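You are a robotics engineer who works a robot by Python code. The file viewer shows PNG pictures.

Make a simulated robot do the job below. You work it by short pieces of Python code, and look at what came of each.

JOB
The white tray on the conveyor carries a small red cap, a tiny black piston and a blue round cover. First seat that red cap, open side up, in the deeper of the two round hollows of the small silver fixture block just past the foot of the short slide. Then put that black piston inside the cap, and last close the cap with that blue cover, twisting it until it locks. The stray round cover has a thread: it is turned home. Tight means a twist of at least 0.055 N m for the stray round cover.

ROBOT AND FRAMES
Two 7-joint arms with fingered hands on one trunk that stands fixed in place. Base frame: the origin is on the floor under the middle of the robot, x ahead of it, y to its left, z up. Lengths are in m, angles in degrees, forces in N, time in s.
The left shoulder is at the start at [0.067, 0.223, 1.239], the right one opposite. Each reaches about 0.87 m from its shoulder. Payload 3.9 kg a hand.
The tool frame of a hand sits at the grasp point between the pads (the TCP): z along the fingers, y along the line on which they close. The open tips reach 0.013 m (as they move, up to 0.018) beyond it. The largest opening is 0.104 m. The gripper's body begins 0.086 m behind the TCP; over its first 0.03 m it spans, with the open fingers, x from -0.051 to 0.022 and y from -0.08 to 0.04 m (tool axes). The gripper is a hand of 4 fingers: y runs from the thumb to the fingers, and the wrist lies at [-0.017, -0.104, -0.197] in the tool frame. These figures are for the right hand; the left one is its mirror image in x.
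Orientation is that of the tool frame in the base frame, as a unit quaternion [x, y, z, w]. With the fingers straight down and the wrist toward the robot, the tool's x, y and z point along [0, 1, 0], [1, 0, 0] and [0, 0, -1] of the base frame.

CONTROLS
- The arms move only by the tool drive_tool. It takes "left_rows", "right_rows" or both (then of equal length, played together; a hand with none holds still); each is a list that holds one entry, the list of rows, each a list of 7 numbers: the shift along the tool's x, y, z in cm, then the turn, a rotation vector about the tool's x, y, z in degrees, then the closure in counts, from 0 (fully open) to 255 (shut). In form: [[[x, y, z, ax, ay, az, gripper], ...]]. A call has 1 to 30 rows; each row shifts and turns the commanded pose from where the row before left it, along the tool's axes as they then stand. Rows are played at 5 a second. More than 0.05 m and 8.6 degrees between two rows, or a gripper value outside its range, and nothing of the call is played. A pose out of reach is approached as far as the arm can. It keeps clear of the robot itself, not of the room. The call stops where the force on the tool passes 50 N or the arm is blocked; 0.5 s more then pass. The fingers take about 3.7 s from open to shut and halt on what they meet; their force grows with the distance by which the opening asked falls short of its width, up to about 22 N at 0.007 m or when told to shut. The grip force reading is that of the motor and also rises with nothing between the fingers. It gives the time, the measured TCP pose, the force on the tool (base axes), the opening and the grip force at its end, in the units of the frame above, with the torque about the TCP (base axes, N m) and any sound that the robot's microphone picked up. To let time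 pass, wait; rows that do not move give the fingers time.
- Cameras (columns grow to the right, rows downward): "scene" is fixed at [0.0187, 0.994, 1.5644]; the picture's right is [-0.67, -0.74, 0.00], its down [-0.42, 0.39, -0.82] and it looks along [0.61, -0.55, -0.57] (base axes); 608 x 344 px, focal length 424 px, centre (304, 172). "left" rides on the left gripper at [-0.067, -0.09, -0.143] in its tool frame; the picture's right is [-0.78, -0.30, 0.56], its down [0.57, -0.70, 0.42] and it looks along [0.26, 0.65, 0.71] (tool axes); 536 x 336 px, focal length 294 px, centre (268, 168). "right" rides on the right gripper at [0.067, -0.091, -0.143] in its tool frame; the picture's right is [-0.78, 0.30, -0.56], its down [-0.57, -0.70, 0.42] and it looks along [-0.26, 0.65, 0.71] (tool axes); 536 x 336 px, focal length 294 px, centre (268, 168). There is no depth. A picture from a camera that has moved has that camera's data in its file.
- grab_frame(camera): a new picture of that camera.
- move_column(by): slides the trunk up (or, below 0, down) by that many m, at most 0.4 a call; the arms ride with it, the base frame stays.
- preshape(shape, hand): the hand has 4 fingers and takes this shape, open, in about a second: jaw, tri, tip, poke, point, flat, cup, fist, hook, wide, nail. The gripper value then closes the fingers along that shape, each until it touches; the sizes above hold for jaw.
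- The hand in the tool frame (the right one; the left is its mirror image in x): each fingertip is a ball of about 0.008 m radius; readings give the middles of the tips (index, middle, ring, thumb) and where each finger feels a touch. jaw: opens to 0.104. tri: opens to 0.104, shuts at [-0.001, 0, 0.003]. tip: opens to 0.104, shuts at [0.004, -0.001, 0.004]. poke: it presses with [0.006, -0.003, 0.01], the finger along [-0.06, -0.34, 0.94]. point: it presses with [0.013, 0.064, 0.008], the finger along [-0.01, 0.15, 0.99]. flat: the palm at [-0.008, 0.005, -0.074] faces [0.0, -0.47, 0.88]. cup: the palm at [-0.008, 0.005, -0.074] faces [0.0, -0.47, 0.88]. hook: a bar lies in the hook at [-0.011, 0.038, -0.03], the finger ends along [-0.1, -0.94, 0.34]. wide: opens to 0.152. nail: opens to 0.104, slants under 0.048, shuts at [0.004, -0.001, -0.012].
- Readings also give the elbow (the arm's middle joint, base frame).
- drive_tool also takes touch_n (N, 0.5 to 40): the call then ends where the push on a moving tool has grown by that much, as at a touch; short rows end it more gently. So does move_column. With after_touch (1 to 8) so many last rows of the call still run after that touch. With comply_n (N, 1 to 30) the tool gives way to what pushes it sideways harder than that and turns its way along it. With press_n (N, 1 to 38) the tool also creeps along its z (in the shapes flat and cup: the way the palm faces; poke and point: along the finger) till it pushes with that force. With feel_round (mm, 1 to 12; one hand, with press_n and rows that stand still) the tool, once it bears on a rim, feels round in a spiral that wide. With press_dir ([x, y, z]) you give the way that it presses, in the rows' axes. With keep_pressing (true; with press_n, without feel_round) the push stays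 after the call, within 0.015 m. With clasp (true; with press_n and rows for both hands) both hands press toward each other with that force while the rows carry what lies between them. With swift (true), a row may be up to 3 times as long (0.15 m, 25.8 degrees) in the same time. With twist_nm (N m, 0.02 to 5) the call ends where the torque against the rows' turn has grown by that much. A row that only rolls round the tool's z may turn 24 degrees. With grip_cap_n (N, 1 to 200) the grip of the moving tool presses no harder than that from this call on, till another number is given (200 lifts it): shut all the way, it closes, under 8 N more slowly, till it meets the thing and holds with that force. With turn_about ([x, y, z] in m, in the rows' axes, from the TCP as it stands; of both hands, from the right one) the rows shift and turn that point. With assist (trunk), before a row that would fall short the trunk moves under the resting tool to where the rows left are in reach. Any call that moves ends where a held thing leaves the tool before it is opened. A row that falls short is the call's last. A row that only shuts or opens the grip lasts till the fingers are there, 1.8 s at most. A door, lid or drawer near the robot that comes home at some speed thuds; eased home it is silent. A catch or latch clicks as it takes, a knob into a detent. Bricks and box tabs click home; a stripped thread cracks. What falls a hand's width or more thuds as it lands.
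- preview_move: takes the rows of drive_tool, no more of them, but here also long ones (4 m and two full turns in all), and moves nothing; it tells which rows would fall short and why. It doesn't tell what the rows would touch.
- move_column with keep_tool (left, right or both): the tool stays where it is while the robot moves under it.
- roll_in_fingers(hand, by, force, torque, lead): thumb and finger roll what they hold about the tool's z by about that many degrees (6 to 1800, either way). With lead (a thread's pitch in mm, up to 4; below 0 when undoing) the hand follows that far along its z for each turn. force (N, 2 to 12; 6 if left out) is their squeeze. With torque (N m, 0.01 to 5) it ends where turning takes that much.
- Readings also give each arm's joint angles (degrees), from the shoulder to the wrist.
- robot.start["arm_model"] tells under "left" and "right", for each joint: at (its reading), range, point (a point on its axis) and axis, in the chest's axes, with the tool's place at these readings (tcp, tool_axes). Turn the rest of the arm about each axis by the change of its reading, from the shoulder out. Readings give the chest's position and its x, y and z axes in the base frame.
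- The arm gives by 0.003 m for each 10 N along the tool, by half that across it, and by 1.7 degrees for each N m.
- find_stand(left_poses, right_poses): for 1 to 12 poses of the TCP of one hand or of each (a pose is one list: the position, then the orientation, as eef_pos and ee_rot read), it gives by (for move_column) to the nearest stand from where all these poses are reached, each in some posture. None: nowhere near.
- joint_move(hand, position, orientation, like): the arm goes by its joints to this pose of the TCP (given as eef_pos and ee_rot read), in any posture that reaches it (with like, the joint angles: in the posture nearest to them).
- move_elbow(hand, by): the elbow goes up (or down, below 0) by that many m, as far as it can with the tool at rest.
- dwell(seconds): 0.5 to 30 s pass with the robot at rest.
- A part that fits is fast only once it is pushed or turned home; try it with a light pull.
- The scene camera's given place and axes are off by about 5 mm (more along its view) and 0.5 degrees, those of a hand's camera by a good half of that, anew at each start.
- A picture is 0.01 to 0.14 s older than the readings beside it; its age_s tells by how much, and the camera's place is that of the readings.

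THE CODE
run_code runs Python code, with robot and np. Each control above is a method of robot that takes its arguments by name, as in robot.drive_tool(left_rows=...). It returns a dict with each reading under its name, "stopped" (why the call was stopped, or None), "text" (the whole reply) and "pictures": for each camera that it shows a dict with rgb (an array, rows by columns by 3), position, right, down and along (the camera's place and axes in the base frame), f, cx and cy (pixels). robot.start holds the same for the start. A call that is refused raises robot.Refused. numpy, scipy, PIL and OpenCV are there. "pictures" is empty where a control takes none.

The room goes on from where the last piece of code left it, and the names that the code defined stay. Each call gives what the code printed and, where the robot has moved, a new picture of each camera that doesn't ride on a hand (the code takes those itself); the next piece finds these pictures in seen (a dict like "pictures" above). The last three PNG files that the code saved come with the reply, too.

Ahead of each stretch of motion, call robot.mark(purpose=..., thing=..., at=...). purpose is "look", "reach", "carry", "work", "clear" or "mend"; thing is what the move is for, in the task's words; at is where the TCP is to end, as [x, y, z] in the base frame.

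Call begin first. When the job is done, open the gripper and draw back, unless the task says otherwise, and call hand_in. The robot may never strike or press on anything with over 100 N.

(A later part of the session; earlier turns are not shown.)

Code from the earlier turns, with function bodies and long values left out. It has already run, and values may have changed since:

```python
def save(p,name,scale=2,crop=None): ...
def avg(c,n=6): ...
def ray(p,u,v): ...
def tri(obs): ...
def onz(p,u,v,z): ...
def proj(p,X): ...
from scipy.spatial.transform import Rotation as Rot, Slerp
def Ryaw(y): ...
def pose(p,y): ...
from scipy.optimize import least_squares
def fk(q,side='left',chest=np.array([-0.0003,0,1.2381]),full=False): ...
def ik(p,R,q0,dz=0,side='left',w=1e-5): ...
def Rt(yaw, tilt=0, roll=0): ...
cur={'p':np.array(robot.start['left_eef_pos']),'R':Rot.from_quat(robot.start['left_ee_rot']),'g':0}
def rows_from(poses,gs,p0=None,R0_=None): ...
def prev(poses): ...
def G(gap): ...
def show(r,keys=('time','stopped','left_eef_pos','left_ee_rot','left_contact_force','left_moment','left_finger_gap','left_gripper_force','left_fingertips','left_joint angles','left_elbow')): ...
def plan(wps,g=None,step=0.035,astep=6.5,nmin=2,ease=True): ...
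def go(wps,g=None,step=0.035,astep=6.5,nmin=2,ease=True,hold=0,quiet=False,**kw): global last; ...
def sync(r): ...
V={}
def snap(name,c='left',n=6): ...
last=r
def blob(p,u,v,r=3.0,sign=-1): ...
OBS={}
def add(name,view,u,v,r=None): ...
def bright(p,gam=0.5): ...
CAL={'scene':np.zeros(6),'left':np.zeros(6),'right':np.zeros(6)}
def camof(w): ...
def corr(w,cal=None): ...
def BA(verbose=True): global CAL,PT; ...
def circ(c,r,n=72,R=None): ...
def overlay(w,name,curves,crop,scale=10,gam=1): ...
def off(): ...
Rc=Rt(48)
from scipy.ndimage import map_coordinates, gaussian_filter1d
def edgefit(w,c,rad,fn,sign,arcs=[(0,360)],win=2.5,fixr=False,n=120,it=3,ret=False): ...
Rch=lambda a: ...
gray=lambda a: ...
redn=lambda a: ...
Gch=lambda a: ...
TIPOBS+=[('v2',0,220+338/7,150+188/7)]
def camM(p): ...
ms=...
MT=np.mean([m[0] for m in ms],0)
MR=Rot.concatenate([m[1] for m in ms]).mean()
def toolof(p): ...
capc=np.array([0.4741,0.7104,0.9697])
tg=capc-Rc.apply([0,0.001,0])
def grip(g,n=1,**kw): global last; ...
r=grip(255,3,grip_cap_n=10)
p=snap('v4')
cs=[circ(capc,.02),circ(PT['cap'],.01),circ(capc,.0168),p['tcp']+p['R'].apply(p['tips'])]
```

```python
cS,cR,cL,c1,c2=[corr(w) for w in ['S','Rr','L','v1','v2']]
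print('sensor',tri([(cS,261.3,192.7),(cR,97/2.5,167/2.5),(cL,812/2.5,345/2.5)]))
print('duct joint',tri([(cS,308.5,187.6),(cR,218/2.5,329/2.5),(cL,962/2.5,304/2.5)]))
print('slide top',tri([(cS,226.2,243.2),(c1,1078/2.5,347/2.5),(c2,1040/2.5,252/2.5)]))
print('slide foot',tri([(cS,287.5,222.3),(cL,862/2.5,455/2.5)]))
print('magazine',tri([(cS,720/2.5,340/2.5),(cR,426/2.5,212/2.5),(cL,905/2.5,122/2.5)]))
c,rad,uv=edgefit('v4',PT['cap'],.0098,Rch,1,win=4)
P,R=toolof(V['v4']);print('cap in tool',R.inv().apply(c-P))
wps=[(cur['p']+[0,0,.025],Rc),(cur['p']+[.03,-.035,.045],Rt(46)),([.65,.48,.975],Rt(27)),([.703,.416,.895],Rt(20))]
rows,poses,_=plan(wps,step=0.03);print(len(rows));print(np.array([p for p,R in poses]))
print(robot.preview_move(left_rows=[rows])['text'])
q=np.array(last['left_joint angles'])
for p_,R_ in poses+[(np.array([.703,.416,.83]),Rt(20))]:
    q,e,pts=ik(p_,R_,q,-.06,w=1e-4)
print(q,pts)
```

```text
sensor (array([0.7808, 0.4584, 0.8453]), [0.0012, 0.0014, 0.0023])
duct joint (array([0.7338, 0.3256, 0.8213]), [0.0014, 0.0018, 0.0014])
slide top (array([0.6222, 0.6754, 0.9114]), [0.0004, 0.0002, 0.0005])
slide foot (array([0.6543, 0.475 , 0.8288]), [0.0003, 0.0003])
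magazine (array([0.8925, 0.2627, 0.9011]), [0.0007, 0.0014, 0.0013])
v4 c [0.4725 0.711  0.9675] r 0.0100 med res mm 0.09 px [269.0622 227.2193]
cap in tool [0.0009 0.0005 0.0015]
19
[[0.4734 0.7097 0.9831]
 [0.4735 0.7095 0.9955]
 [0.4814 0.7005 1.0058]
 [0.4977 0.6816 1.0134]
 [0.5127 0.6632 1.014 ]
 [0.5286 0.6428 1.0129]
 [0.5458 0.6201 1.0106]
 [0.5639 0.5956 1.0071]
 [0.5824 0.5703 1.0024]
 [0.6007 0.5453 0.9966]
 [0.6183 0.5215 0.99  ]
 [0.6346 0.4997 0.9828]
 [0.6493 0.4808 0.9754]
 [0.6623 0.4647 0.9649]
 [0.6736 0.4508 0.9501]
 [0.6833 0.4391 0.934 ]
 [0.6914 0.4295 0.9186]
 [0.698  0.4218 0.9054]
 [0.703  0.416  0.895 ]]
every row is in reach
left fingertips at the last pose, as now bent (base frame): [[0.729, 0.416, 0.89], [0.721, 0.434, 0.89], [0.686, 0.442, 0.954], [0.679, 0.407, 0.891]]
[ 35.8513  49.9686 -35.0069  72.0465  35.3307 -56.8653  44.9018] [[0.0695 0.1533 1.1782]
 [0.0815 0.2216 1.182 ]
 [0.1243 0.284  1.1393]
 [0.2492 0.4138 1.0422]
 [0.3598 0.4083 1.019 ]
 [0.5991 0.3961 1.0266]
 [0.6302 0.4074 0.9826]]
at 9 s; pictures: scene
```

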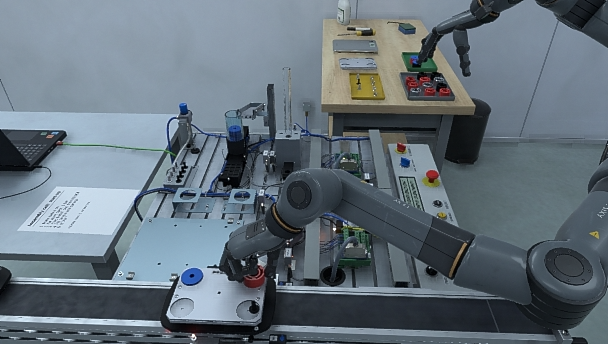

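```python
robot.mark(purpose='carry',thing='red cap',at=[0.703,0.416,0.832])
wps=[(cur['p']+[0,0,.025],Rc),(cur['p']+[.03,-.035,.045],Rt(46)),([.635,.50,.965],Rt(27)),([.683,.44,.887],Rt(20))]
r=go(wps,step=0.03)
p=snap('v5');save(p,'a.png',2.5)
P,R=toolof(p)
cs=[circ(PT['rim'],.0205),PT['floor'],PT['sh'],circ(P+R.apply([.0009,.0005,.0015]),.01)]
overlay('v5','b.png',cs,(240,165,420,285),7)
```

```text
18 rows
time: 13.6
left_eef_pos: [0.6845, 0.4415, 0.886]
left_ee_rot: [0.572, 0.82, -0.001, 0.002]
left_contact_force: [0.2, -0.1, 1.0]
left_moment: [-0.01, 0.01, -0.01]
left_finger_gap: 0.0328
left_gripper_force: 10.2
left_shape: tri
left_fingertips: [[-0.0091, 0.0229, 0.004], [0.0108, 0.0227, 0.0038], [0.0299, -0.0053, -0.0639], [-0.0003, -0.0258, 0.0021]]
left_touch: [[-0.0064, 0.0186, 0.0039], [0.0089, 0.0179, 0.004], -, [0.0004, -0.0201, 0.0019]]
left_joint angles: [33.4, 57.8, -30.4, 81.3, 40.7, -62.1, 43.7]
left_elbow: [0.2294, 0.4425, 1.0663]
left joints allow a turn about the tool's z of: [70.0, -90.0]
chest position: [0.0011, 0.0011, 1.1795]
at 14 s; pictures: scene, a.png, b.png
```

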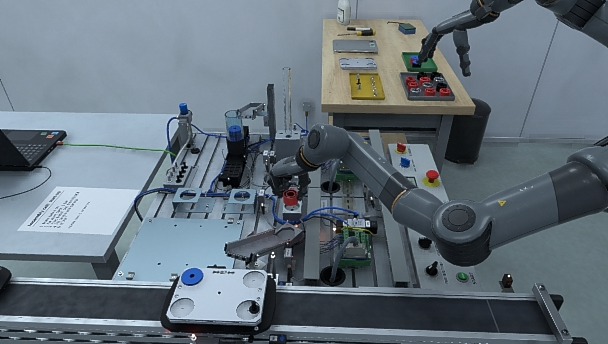

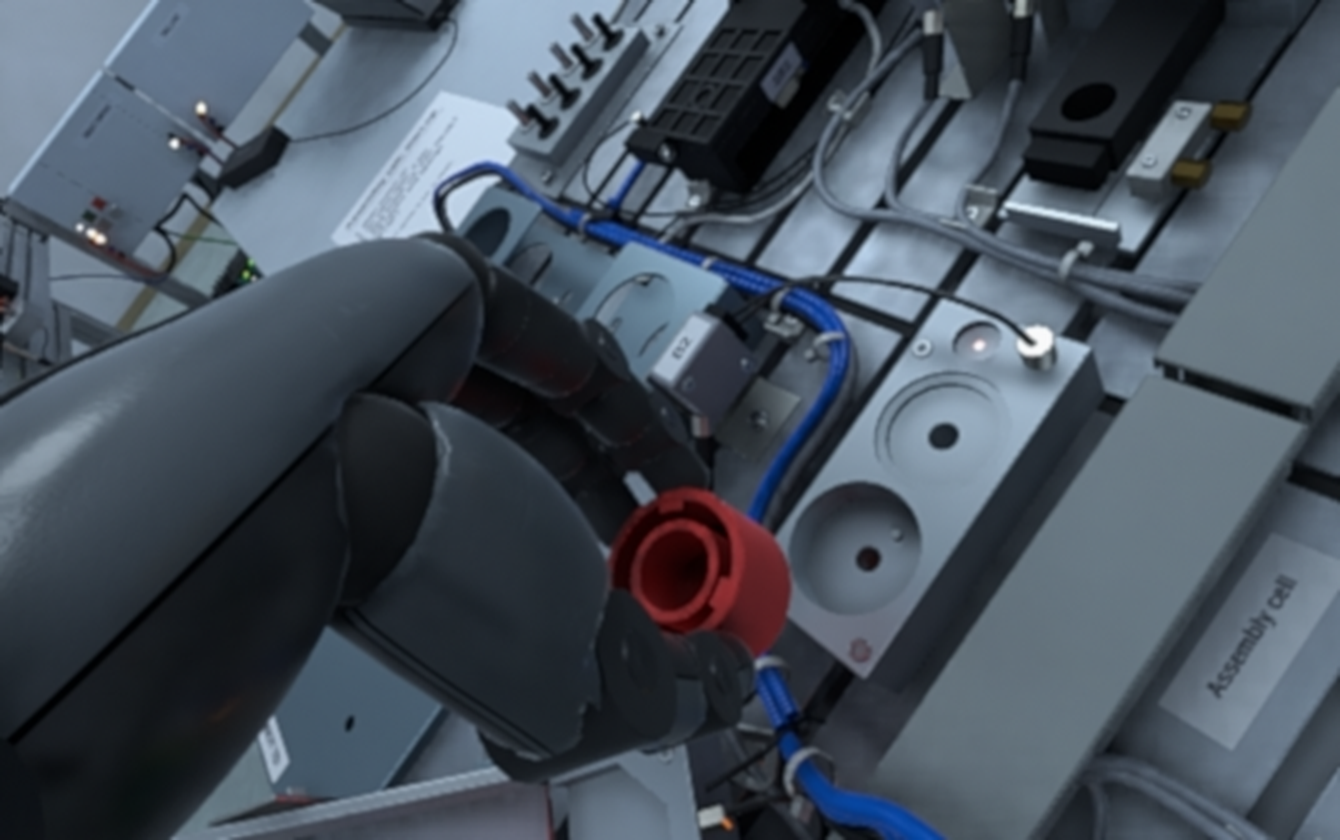

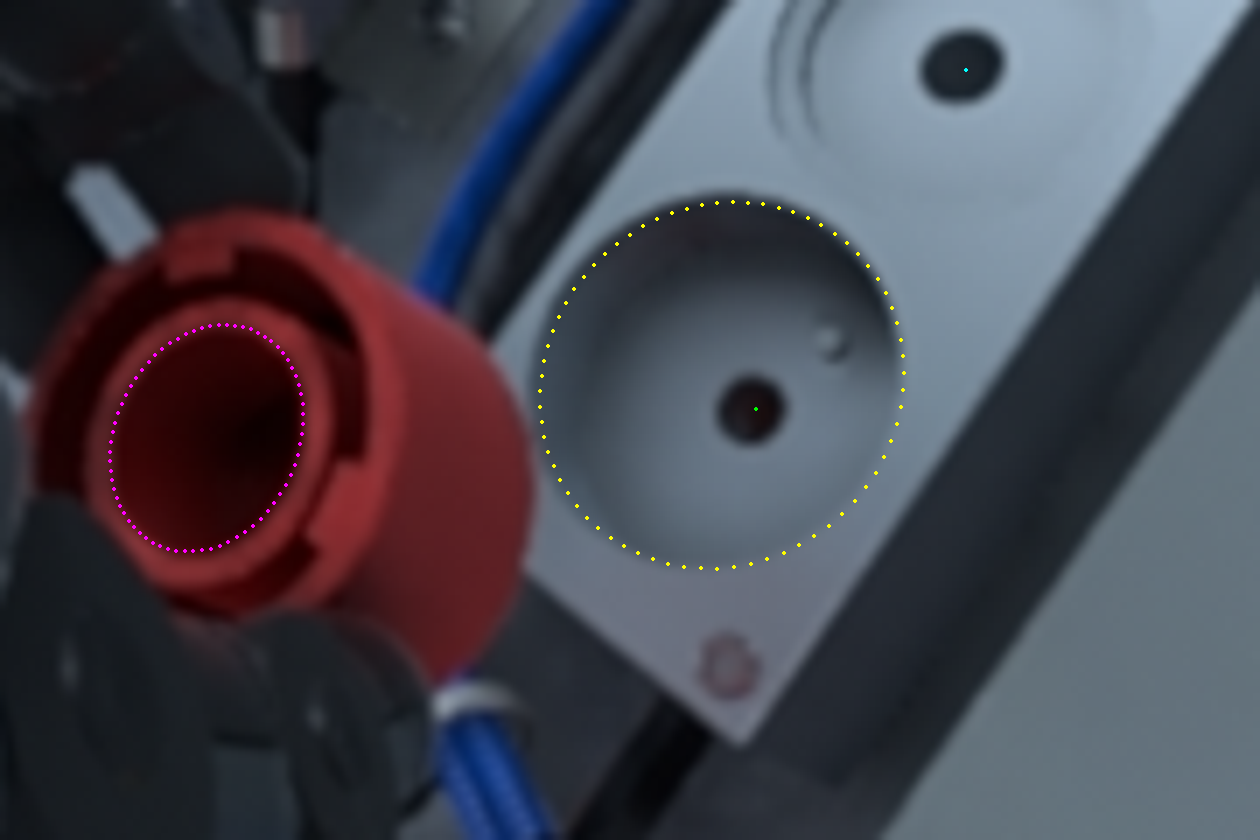

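```python
for w in ['v5']:
    c,rad,uv=edgefit(w,PT['rim'],.021,gray,1,win=2.5);add('rim',w,*uv)
for w in ['L','v0','Rr','S']:
    c,rad,uv=edgefit(w,PT['rim'],.021,gray,1,win=1.5)
add('floor','v5',240+751/7,165+410/7,7);add('sh','v5',240+961/7,165+66/7,8)
BA()
s5=snap('s5','scene')
P,R=toolof(V['v5']);cc=P+R.apply([.0009,.0005,.0015])
cs=[circ(cc,.01),circ(cc+[0,0,.0015],.02),circ(cc+[0,0,-.0215],.02),circ(cc+[0,0,-.0235],.02)]
overlay('v5','a.png',cs,(235,185,325,275),12,gam=.7);overlay('s5','b.png',cs,(270,178,312,220),22)
```

```text
v5 c [0.7032 0.4167 0.8209] r 0.0210 med res mm 0.07 px [340.7498 218.4686]
L c [0.7023 0.4159 0.8209] r 0.0204 med res mm 0.25 px [357.774 154.041]
v0 c [0.7018 0.4166 0.8209] r 0.0204 med res mm 0.20 px [348.5494 141.424 ]
Rr c [0.7025 0.4158 0.8209] r 0.0209 med res mm 0.09 px [ 27.9188 113.053 ]
S c [0.7028 0.4164 0.8209] r 0.0206 med res mm 0.31 px [291.9974 205.9287]
floor v5 0.16 -0.05
sh v5 0.23 0.17
tc [0.4916 0.7754 0.9496] {'S': [-0.21, -0.1], 'v1': [0.03, 0.12]}
covh [0.5562 0.7921 0.9539] {'S': [-0.17, -0.09], 'v1': [0.14, 0.12], 'v2': [-0.07, -0.01]}
cap [0.4739 0.7106 0.9682] {'S': [0.06, -0.0], 'v1': [-0.05, 0.55], 'v2': [-0.48, -0.08], 'v3': [0.48, -0.11]}
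pocket [0.5087 0.8398 0.946 ] {'S': [0.16, 0.09], 'v1': [-0.12, -0.21], 'L': [0.15, 0.01]}
h1 [0.7787 0.7774 0.7986] {'S': [-0.0, -0.01], 'v1': [0.22, -0.09], 'v2': [-0.17, 0.08]}
h2 [0.7307 0.7296 0.7982] {'S': [0.07, 0.1], 'v1': [0.23, -0.04], 'v2': [-0.2, -0.03]}
h3 [0.874  0.6811 0.7992] {'S': [-0.01, 0.02], 'v1': [0.05, 0.04], 'L': [-0.14, -0.01]}
h4 [0.8265 0.6329 0.7986] {'S': [0.07, -0.18], 'v1': [0.25, -0.05], 'L': [0.04, -0.27], 'v2': [-0.45, 0.14]}
floor [0.7033 0.4165 0.8074] {'S': [0.03, 0.02], 'Rr': [-0.06, -0.08], 'L': [0.06, 0.32], 'v0': [0.17, -0.09], 'v5': [-0.01, -0.07]}
sh [0.7329 0.384  0.8167] {'S': [-0.01, 0.04], 'Rr': [0.01, 0.13], 'L': [-0.12, 0.02], 'v0': [0.09, -0.22], 'v5': [-0.05, 0.02]}
rim [0.703  0.4166 0.8214] {'S': [-0.01, -0.02], 'Rr': [0.04, -0.03], 'L': [-0.56, -0.07], 'v5': [0.06, 0.07]}
capo [0.4741 0.7106 0.9692] {'S': [-0.01, 0.08], 'v1': [0.18, 0.39], 'v2': [-0.11, -0.25]}
tip v0 0 [-0.1027 -0.1405]
tip v0 1 [ 0.199  -1.5826]
tip v1 0 [0.0282 0.3005]
tip v1 1 [-0.0469 -0.6609]
tip v1 3 [0.3074 0.9542]
tip v2 0 [-0.2214  0.993 ]
{'scene': array([-0.0047,  0.0012, -0.0048, -0.0017,  0.0046,  0.0081]), 'left': array([-0.0007,  0.0007,  0.0013,  0.0027,  0.0058,  0.0041]), 'right': array([-0.0005,  0.0002, -0.0011, -0.0011, -0.0024,  0.0004])}
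sd left [0.0003 0.0005 0.0013 0.0017 0.0008 0.0013] sd pt0 [0.0005 0.001  0.0014]
at 14 s; pictures: a.png, b.png
```

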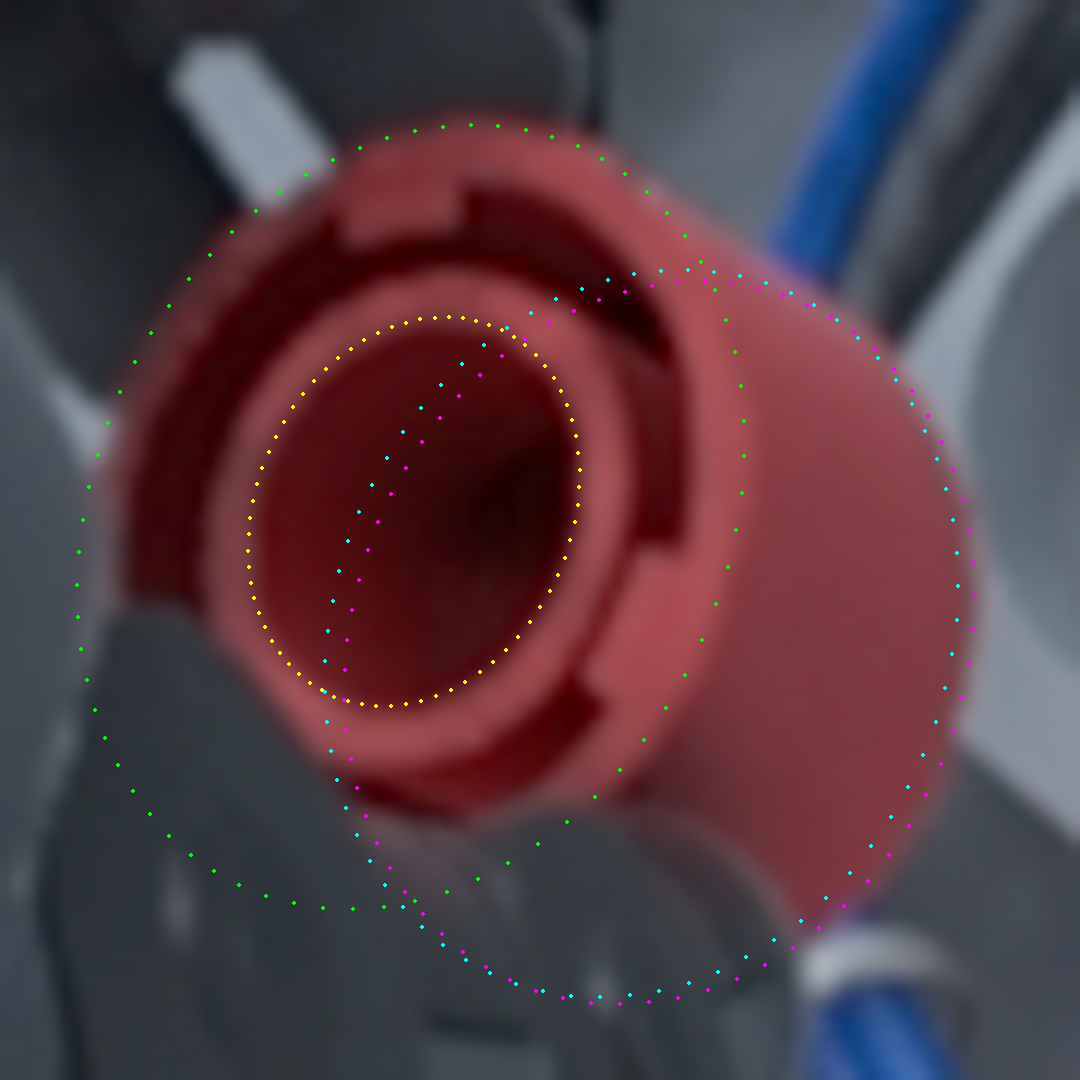

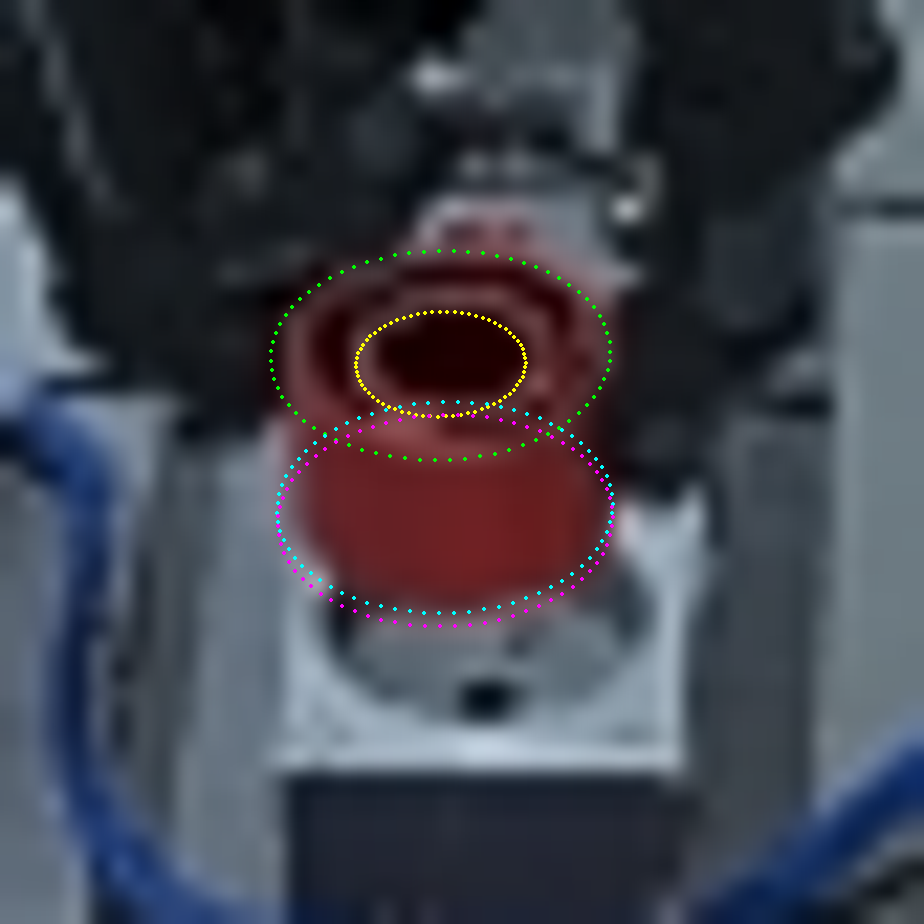

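```python
H=np.array([0.7031,0.4166,0.8214]);Rf=Rt(20);cin=np.array([.0005,-.0001,.0006])
print(off())
tg=H-Rf.apply(cin);tg[2]=0.851
o=off()*[.7,.7,0]
r=go([(tg-o+[-.003,.004,.014],Rf),(tg-o,Rf)],step=0.012)
p=snap('v6');s=snap('s6','scene')
P,R=toolof(p);cc=P+R.apply(cin);print(P,cc,cc-H,(Rf.inv()*R).as_rotvec(degrees=True))
cs=[circ(cc,.01),circ(cc+[0,0,.0015],.02),circ(H,.021),circ(cc+[0,0,-.0235],.02),PT['sh']]
overlay('v6','a.png',cs,(235,155,355,275),9,gam=.7);overlay('s6','b.png',cs,(270,178,312,220),22)
```

```text
[ 0.0015  0.0015 -0.001 ]
6 rows
time: 15.1
left_eef_pos: [0.7016, 0.4167, 0.8491]
left_ee_rot: [0.572, 0.82, -0.001, 0.002]
left_contact_force: [0.0, 0.2, -0.5]
left_moment: [-0.02, -0.01, 0.0]
left_finger_gap: 0.0328
left_gripper_force: 10.0
left_shape: tri
left_fingertips: [[-0.0091, 0.0229, 0.004], [0.0108, 0.0227, 0.0038], [0.0299, -0.0053, -0.0639], [-0.0003, -0.0258, 0.0021]]
left_touch: [[-0.0073, 0.0181, 0.0047], [0.0087, 0.0178, 0.0036], -, [-0.0003, -0.0203, 0.0028]]
left_joint angles: [35.9, 51.5, -34.2, 74.8, 36.2, -59.1, 45.3]
left_elbow: [0.2454, 0.4221, 1.0454]
left joints allow a turn about the tool's z of: [70.0, -80.0]
chest position: [0.0012, 0.0011, 1.1795]
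[0.7016 0.415  0.8496] [0.7013 0.4155 0.849 ] [-0.0018 -0.0011  0.0276] [-0.1453 -0.1482 -0.1653]
at 15 s; pictures: scene, a.png, b.png
```

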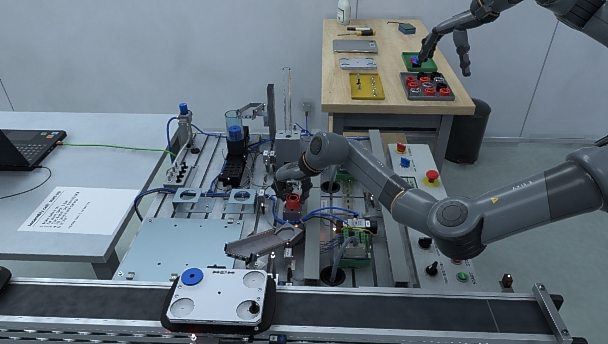

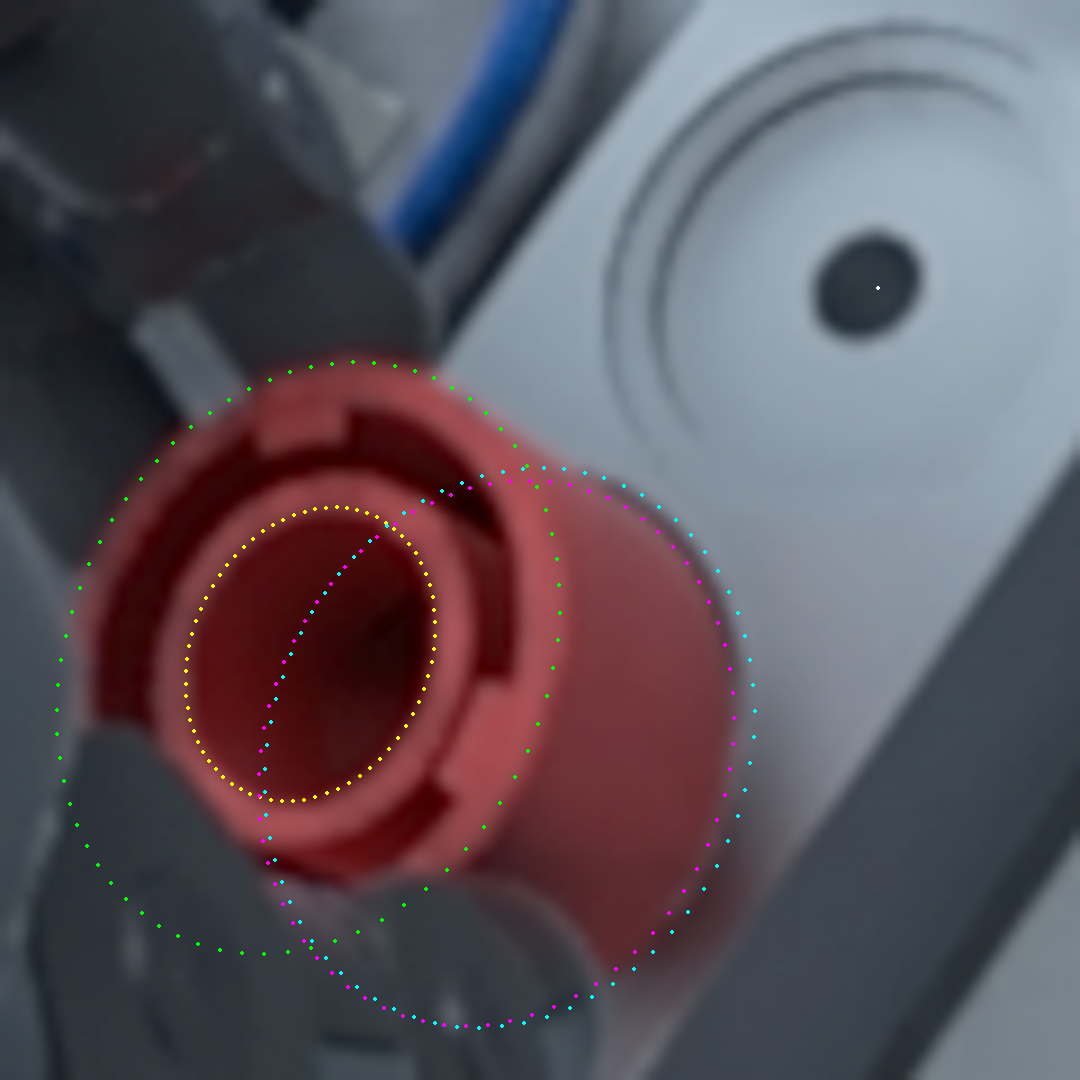

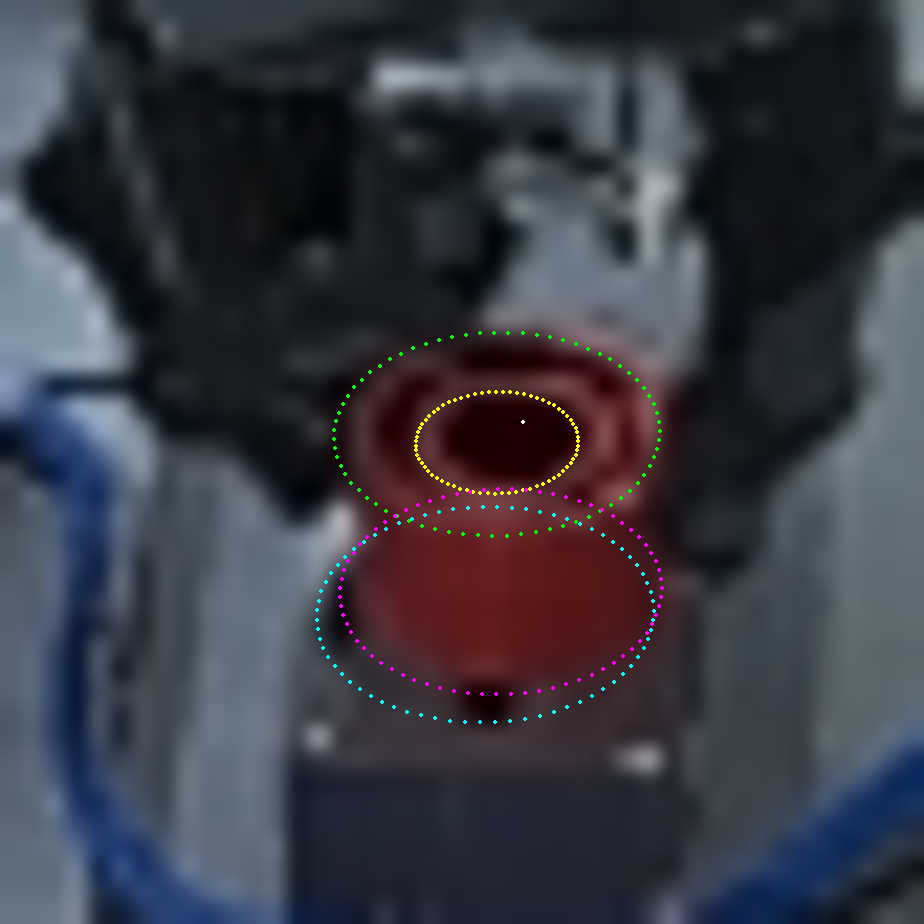

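```python
DV={}
def corr(w,cal=None,dv=None):
    p=V[w];c=(cal or CAL)[camof(w)];d=(DV if dv is None else dv).get(w)
    M=camM(p);pos=p['position']
    if d is not None:
        Rd=Rot.from_rotvec(d[3:]).as_matrix();pos=p['tcp']+Rd@(pos-p['tcp'])+d[:3];M=Rd@M
    q=dict(p);q['position']=pos+M@c[:3];M2=M@Rot.from_rotvec(c[3:]).as_matrix()
    q['right'],q['down'],q['along']=M2.T
    if camof(w)=='left':
        q['Rm']=M@MR.inv().as_matrix();q['P']=pos-q['Rm']@MT
    return q
def BA(verbose=True,only=None):
    global CAL,PT,DV
    names=[k for k in OBS if len(OBS[k])>1]
    used=sorted({w for k in names for w in OBS[k]}|{t[0] for t in TIPOBS});lv=[w for w in used if camof(w)=='left'];n0=18+6*len(lv)
    x0=np.r_[CAL['scene'],CAL['left'],CAL['right'],np.concatenate([DV.get(w,np.zeros(6)) for w in lv]),np.concatenate([tri([(corr(w),*uv) for w,uv in OBS[k].items()])[0] for k in names])]
    sg=np.r_[.004,.004,.007,[np.radians(.5)]*3,[.0025,.0025,.004],[np.radians(.3)]*3,[.0025,.0025,.004],[np.radians(.3)]*3,([.0004]*3+[np.radians(.07)]*3)*len(lv)]
    def un(x): return {'scene':x[:6],'left':x[6:12],'right':x[12:18]},{w:x[18+6*i:24+6*i] for i,w in enumerate(lv)}
    def f(x,pr=False):
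        cal,dv=un(x);C={w:corr(w,cal,dv) for w in used};res=[x[:n0]/sg]
        for i,k in enumerate(names):
            X=x[n0+3*i:n0+3+3*i];es={}
            for w,uv in OBS[k].items():
                e=proj(C[w],X)-uv;res.append(e/0.2);es[w]=e.round(2).tolist()
            if pr and (only is None or any(w in OBS[k] for w in only)): print(k,X,es)
        for w,i,u,v in TIPOBS:
            e=proj(C[w],C[w]['P']+C[w]['Rm']@V[w]['tips'][i])-(u,v);res.append(e/1.0)
        return np.concatenate(res)
    s=least_squares(f,x0,x_scale=1e-3,loss='soft_l1',max_nfev=15)
    x=s.x;CAL,DV=un(x);PT={k:x[n0+3*i:n0+3+3*i] for i,k in enumerate(names)}
    if verbose: f(x,True)
    print(CAL['left'],{w:DV[w][:3] for w in (only or DV) if w in DV})
add('sh','v6',235+868/9,155+286/9,9)
for w,s_,k in [('v5','s5','cap5'),('v6','s6','cap6')]:
    P,R=toolof(V[w]);cc=P+R.apply(cin)
    c,rad,uv=edgefit(w,cc,.01,Rch,1);add(k,w,*uv)
    c,rad,uv=edgefit(s_,cc+[-.001,-.001,0],.009,Rch,1,win=1.3);add(k,s_,*uv)
for w in ['v5','v6']:
    c,rad,uv=edgefit(w,PT['sh'],.004,gray,1);add('sh',w,*uv)
save(V['v6'],'a.png',2.5)
save(bright(V['s6'],.7),'b.png',22,(270,178,312,220))
```

```text
sh v6 -0.12 0.15
v5 c [0.6816 0.4395 0.8863] r 0.0099 med res mm 0.08 px [269.3461 227.6351]
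s5 c [0.6814 0.4389 0.8863] r 0.0084 med res mm 0.15 px [290.6217 194.2131]
v6 c [0.7011 0.4154 0.849 ] r 0.0100 med res mm 0.10 px [269.2604 227.6891]
s6 c [0.7003 0.4134 0.849 ] r 0.0085 med res mm 0.19 px [293.4129 197.9674]
v5 c [0.733  0.384  0.8167] r 0.0044 med res mm 0.02 px [377.3754 174.5291]
v6 c [0.7334 0.3848 0.8167] r 0.0044 med res mm 0.02 px [331.3005 186.7569]
at 15 s; pictures: a.png, b.png
```

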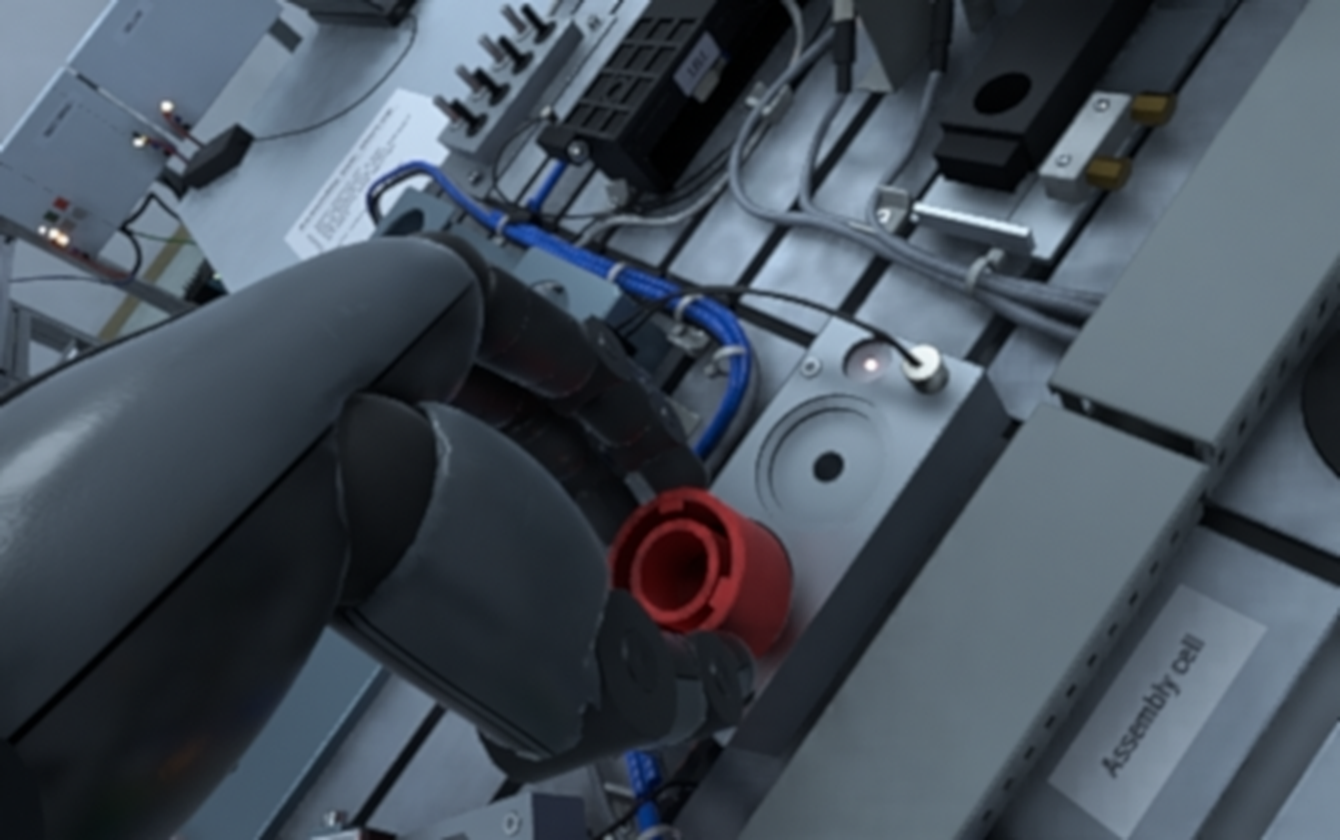

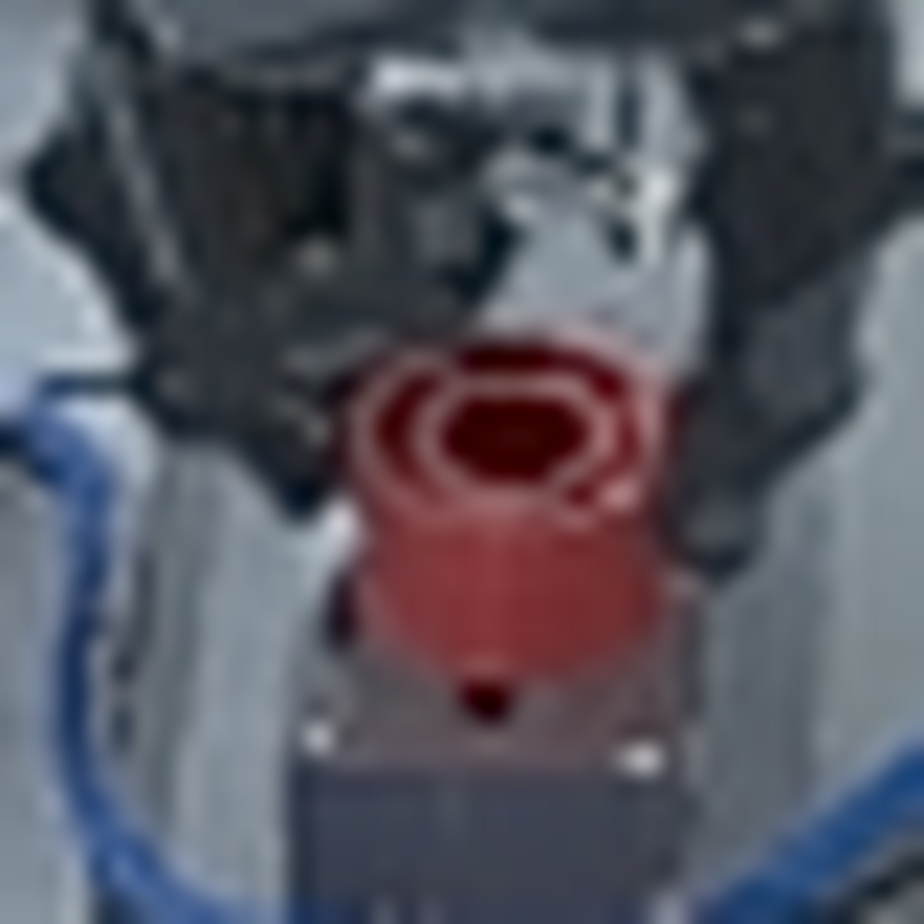

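```python
add('scr','v5',922/2.5,347/2.5,2);add('scr','v6',811/2.5,366/2.5,2)
add('bh','v5',1089/2.5,102/2.5);add('bh','v6',1002/2.5,93/2.5);add('bh','Rr',318/2.5,266/2.5);add('bh','S',287.5,171.5)
X,_=tri([(corr(w),*uv) for w,uv in OBS['bh'].items()])
for w in ['v5','v6','Rr']:
    c,rad,uv=edgefit(w,X,.009,gray,1);add('bh',w,*uv)
del OBS['bh']['S']
for k,a,b in [('l1',(202,108),(167,106)),('l2',(175,143),(138,141))]:
    add(k,'v5',*blob(V['v5'],a[0]/2.5,a[1]/2.5,3.5,1));add(k,'v6',*blob(V['v6'],b[0]/2.5,b[1]/2.5,3.5,1))
BA(only=['v5','v6'])
for w,k in [('v5','cap5'),('v6','cap6')]:
    q=corr(w);print(q['P'],q['Rm'].T@(PT[k]-q['P']))
print(PT['cap6']-PT['rim'],cur['p'])
```

```text
scr v5 -0.11 0.38
scr v6 -0.52 0.42
v5 c [0.8422 0.3124 0.8154] r 0.0082 med res mm 0.08 px [435.2447  40.8423]
v6 c [0.8419 0.3132 0.8154] r 0.0081 med res mm 0.08 px [400.7264  37.4377]
Rr c [0.8438 0.3132 0.8154] r 0.0080 med res mm 0.08 px [127.0057 106.5782]
floor [0.7034 0.4164 0.808 ] {'S': [0.09, 0.01], 'Rr': [-0.02, -0.13], 'L': [0.17, 0.29], 'v0': [0.09, 0.03], 'v5': [-0.02, -0.09]}
sh [0.733  0.384  0.8174] {'S': [0.04, 0.04], 'Rr': [-0.01, -0.01], 'L': [-0.04, 0.01], 'v0': [-0.04, -0.08], 'v5': [-0.03, -0.04], 'v6': [0.05, 0.05]}
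rim [0.7031 0.4165 0.8218] {'S': [0.03, 0.03], 'Rr': [0.06, -0.05], 'L': [-0.44, -0.06], 'v5': [0.04, 0.07]}
cap5 [0.6816 0.439  0.8868] {'v5': [0.0, 0.0], 's5': [-0.01, 0.0]}
cap6 [0.7004 0.414  0.8502] {'v6': [0.02, 0.03], 's6': [-0.13, -0.11]}
scr [0.7615 0.3827 0.8251] {'v5': [0.12, 0.0], 'v6': [-0.11, 0.0]}
bh [0.8429 0.3126 0.8149] {'v5': [-0.16, 0.06], 'v6': [0.07, -0.11], 'Rr': [-0.05, 0.54]}
l1 [1.6793 1.3779 0.8129] {'v5': [0.03, -0.01], 'v6': [-0.01, 0.0]}
l2 [1.6234 1.4235 0.8138] {'v5': [0.03, -0.08], 'v6': [-0.01, 0.07]}
[-0.0006  0.0006  0.0013  0.0031  0.0053  0.0034] {'v5': array([ 0.0002,  0.0002, -0.0002]), 'v6': array([-0.0003, -0.0005,  0.0002])}
[0.6824 0.4394 0.8866] [-0.     -0.0008 -0.0002]
[0.7014 0.4145 0.8497] [-0.0001 -0.0011 -0.0005]
[-0.0027 -0.0025  0.0285] [0.7023 0.4151 0.851 ]
at 15 s; pictures: none, as the robot has not moved
```

```python
def relfit(w,s_=None,guess=None,name=None):
    # register hand view on the block's holes, then locate cap bore
    for k,rr in [('sh',.0044),('bh',.0081)]:
        c,rad,uv=edgefit(w,PT[k],rr,gray,1,win=4);add(k,w,*uv)
def reg(w,keys=('sh','bh')):
    sg=np.array([.0005]*3+[np.radians(.07)]*3)
    f=lambda d:np.r_[d/sg,np.concatenate([(proj(corr(w,None,{w:d}),PT[k])-OBS[k][w])/.15 for k in keys])]
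    s=least_squares(f,np.zeros(6),x_scale=1e-3);DV[w]=s.x;print('reg',s.x,s.fun[6:]*.15);return corr(w)
cin=np.array([0,-.00095,-.0003])
r=go([(cur['p']+[.0025,.0023,-.0025],Rf)],step=0.004)
p=snap('v7');s=snap('s7','scene');relfit('v7');q=reg('v7')
cc=q['P']+q['Rm']@cin;print(q['P'],cc-PT['rim'])
c,rad,uv=edgefit('v7',cc,.01,Rch,1);c,rad,uv2=edgefit('s7',cc,.009,Rch,1,win=1.3)
print(tri([(q,*uv),(corr('s7'),*uv2)])[0]-PT['rim'])
cs=[circ(cc,.01),circ(cc+[0,0,.0015],.02),circ(PT['rim'],.021),circ(cc+[0,0,-.0235],.02),PT['sh']]
overlay('v7','a.png',cs,(235,155,355,275),9,gam=.7);overlay('s7','b.png',cs,(270,178,312,220),22)
```

```text
2 rows
time: 15.8
left_eef_pos: [0.7045, 0.4176, 0.8469]
left_ee_rot: [0.572, 0.82, 0.0, 0.001]
left_contact_force: [0.3, 0.6, -0.8]
left_moment: [0.01, 0.03, 0.02]
left_finger_gap: 0.0328
left_gripper_force: 10.6
left_shape: tri
left_fingertips: [[-0.0091, 0.0229, 0.004], [0.0108, 0.0227, 0.0038], [0.0299, -0.0053, -0.0639], [-0.0003, -0.0258, 0.0021]]
left_touch: [[-0.0067, 0.018, 0.0044], [0.0093, 0.0178, 0.0039], -, [0.0002, -0.0202, 0.0019]]
left_joint angles: [36.5, 51.1, -34.4, 73.5, 36.4, -58.6, 44.8]
left_elbow: [0.2499, 0.4189, 1.0475]
left joints allow a turn about the tool's z of: [60.0, -70.0]
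chest position: [0.0012, 0.001, 1.1795]
v7 c [0.7324 0.3849 0.8174] r 0.0045 med res mm 0.03 px [332.8187 188.9028]
v7 c [0.8424 0.3133 0.8149] r 0.0082 med res mm 0.09 px [403.0755  36.8754]
reg [ 0.0006 -0.0008 -0.0002 -0.      0.      0.0003] [ 0.0646 -0.0599 -0.0221  0.0191]
[0.704  0.4159 0.8481] [ 0.     -0.0009  0.0267]
v7 c [0.7032 0.4156 0.8484] r 0.0099 med res mm 0.09 px [269.3225 227.7157]
s7 c [0.703  0.4154 0.8484] r 0.0084 med res mm 0.40 px [292.271  198.1601]
[-0.     -0.0011  0.0268]
at 16 s; pictures: scene, a.png, b.png
```

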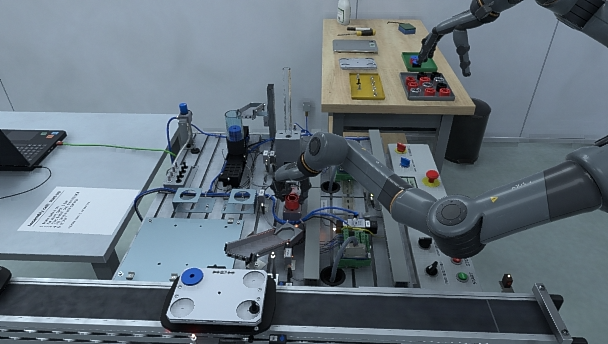

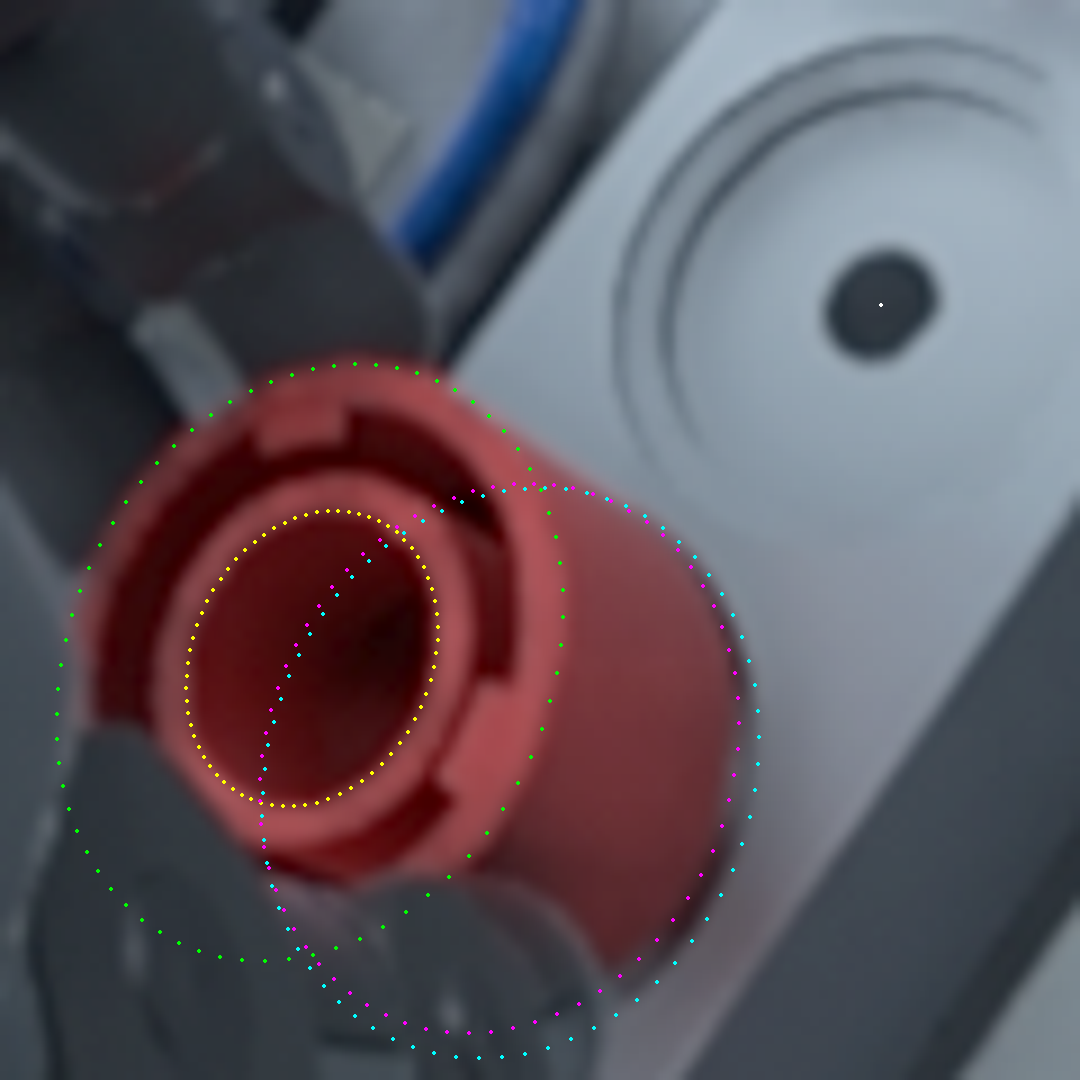

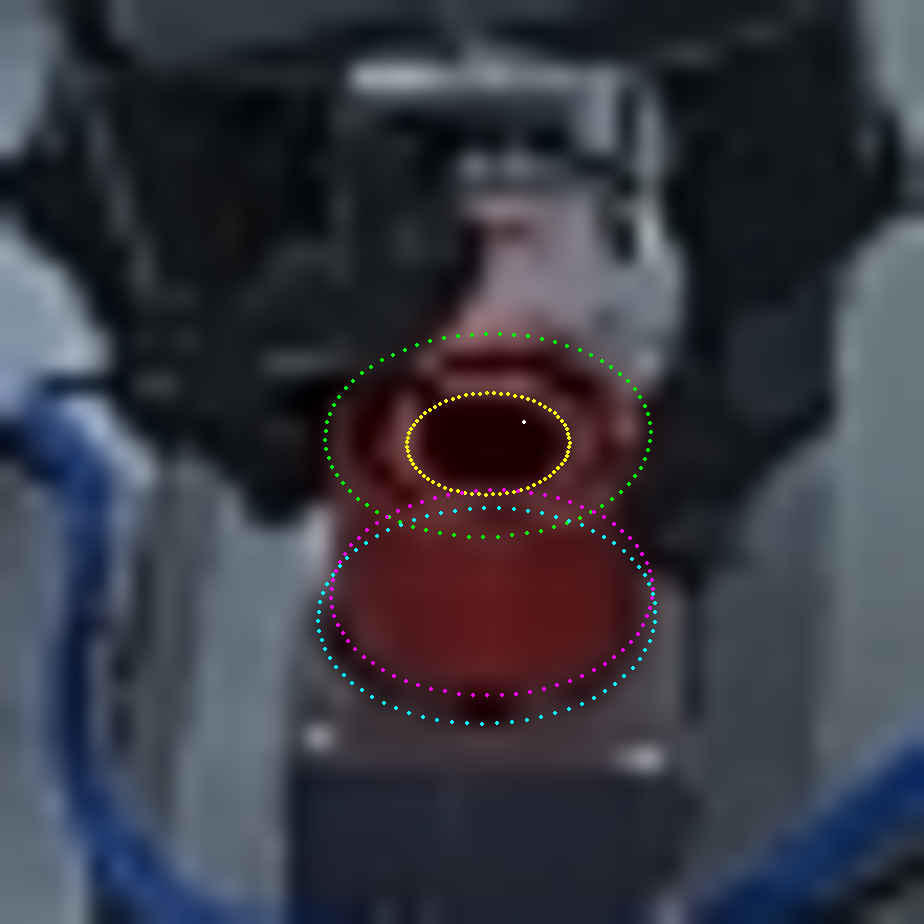

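```python
p0=cur['p'].copy()
r=go([(p0+[0,.0007,-.002],Rf),(p0+[0,.0007,-.019],Rf)],step=0.002,ease=False,touch_n=3)
def chk(n):
    w,s_='v%d'%n,'s%d'%n
    p=snap(w);s=snap(s_,'scene');relfit(w);q=reg(w)
    cc=q['P']+q['Rm']@cin;print(q['P'],cc-PT['rim'])
    c,rad,uv=edgefit(w,cc,.01,Rch,1);c,rad,uv2=edgefit(s_,cc,.009,Rch,1,win=1.3)
    print(tri([(q,*uv),(corr(s_),*uv2)])[0]-PT['rim'])
    cs=[circ(cc,.01),circ(cc+[0,0,.0015],.02),circ(PT['rim'],.021),PT['sh']]
    overlay(w,'a.png',cs,(235,155,355,275),9,gam=.7);overlay(s_,'b.png',cs,(270,178,312,220),22)
chk(8)
```

```text
10 rows
time: 18.5
left_eef_pos: [0.7061, 0.4188, 0.8335]
left_ee_rot: [0.572, 0.82, 0.0, 0.002]
left_contact_force: [0.1, -0.8, 0.2]
left_moment: [-0.03, -0.01, 0.02]
left_finger_gap: 0.0329
left_gripper_force: 10.5
left_shape: tri
left_fingertips: [[-0.0091, 0.0229, 0.004], [0.0104, 0.0218, 0.0033], [0.0299, -0.0053, -0.0639], [-0.0001, -0.0274, 0.0021]]
left_touch: [[-0.0073, 0.0182, 0.0053], [0.009, 0.0171, 0.0041], -, [-0.0002, -0.0216, 0.0021]]
left_joint angles: [36.0, 50.0, -34.9, 71.7, 35.5, -56.7, 44.8]
left_elbow: [0.2499, 0.4141, 1.0439]
left joints allow a turn about the tool's z of: [60.0, -70.0]
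chest position: [0.0009, 0.0009, 1.1795]
stopped in row 10 (left hand): the force on the tool changed by as much as was asked; the commanded pose now lies on the row's line, as far along as the tool got
v8 c [0.733  0.385  0.8174] r 0.0044 med res mm 0.01 px [324.9625 179.5499]
v8 c [0.8426 0.3134 0.8149] r 0.0082 med res mm 0.08 px [399.8565  21.1997]
reg [-0.     -0.0009 -0.     -0.0005 -0.0007  0.0007] [ 0.1114  0.0446 -0.0758 -0.0672]
[0.7039 0.4169 0.8333] [-0.0001  0.0001  0.0119]
v8 c [0.7028 0.4166 0.8336] r 0.0099 med res mm 0.10 px [269.2658 228.1355]
s8 c [0.7015 0.417  0.8336] r 0.0086 med res mm 0.38 px [292.3265 202.9222]
[-0.0006  0.      0.0115]
at 18 s; pictures: scene, a.png, b.png
```

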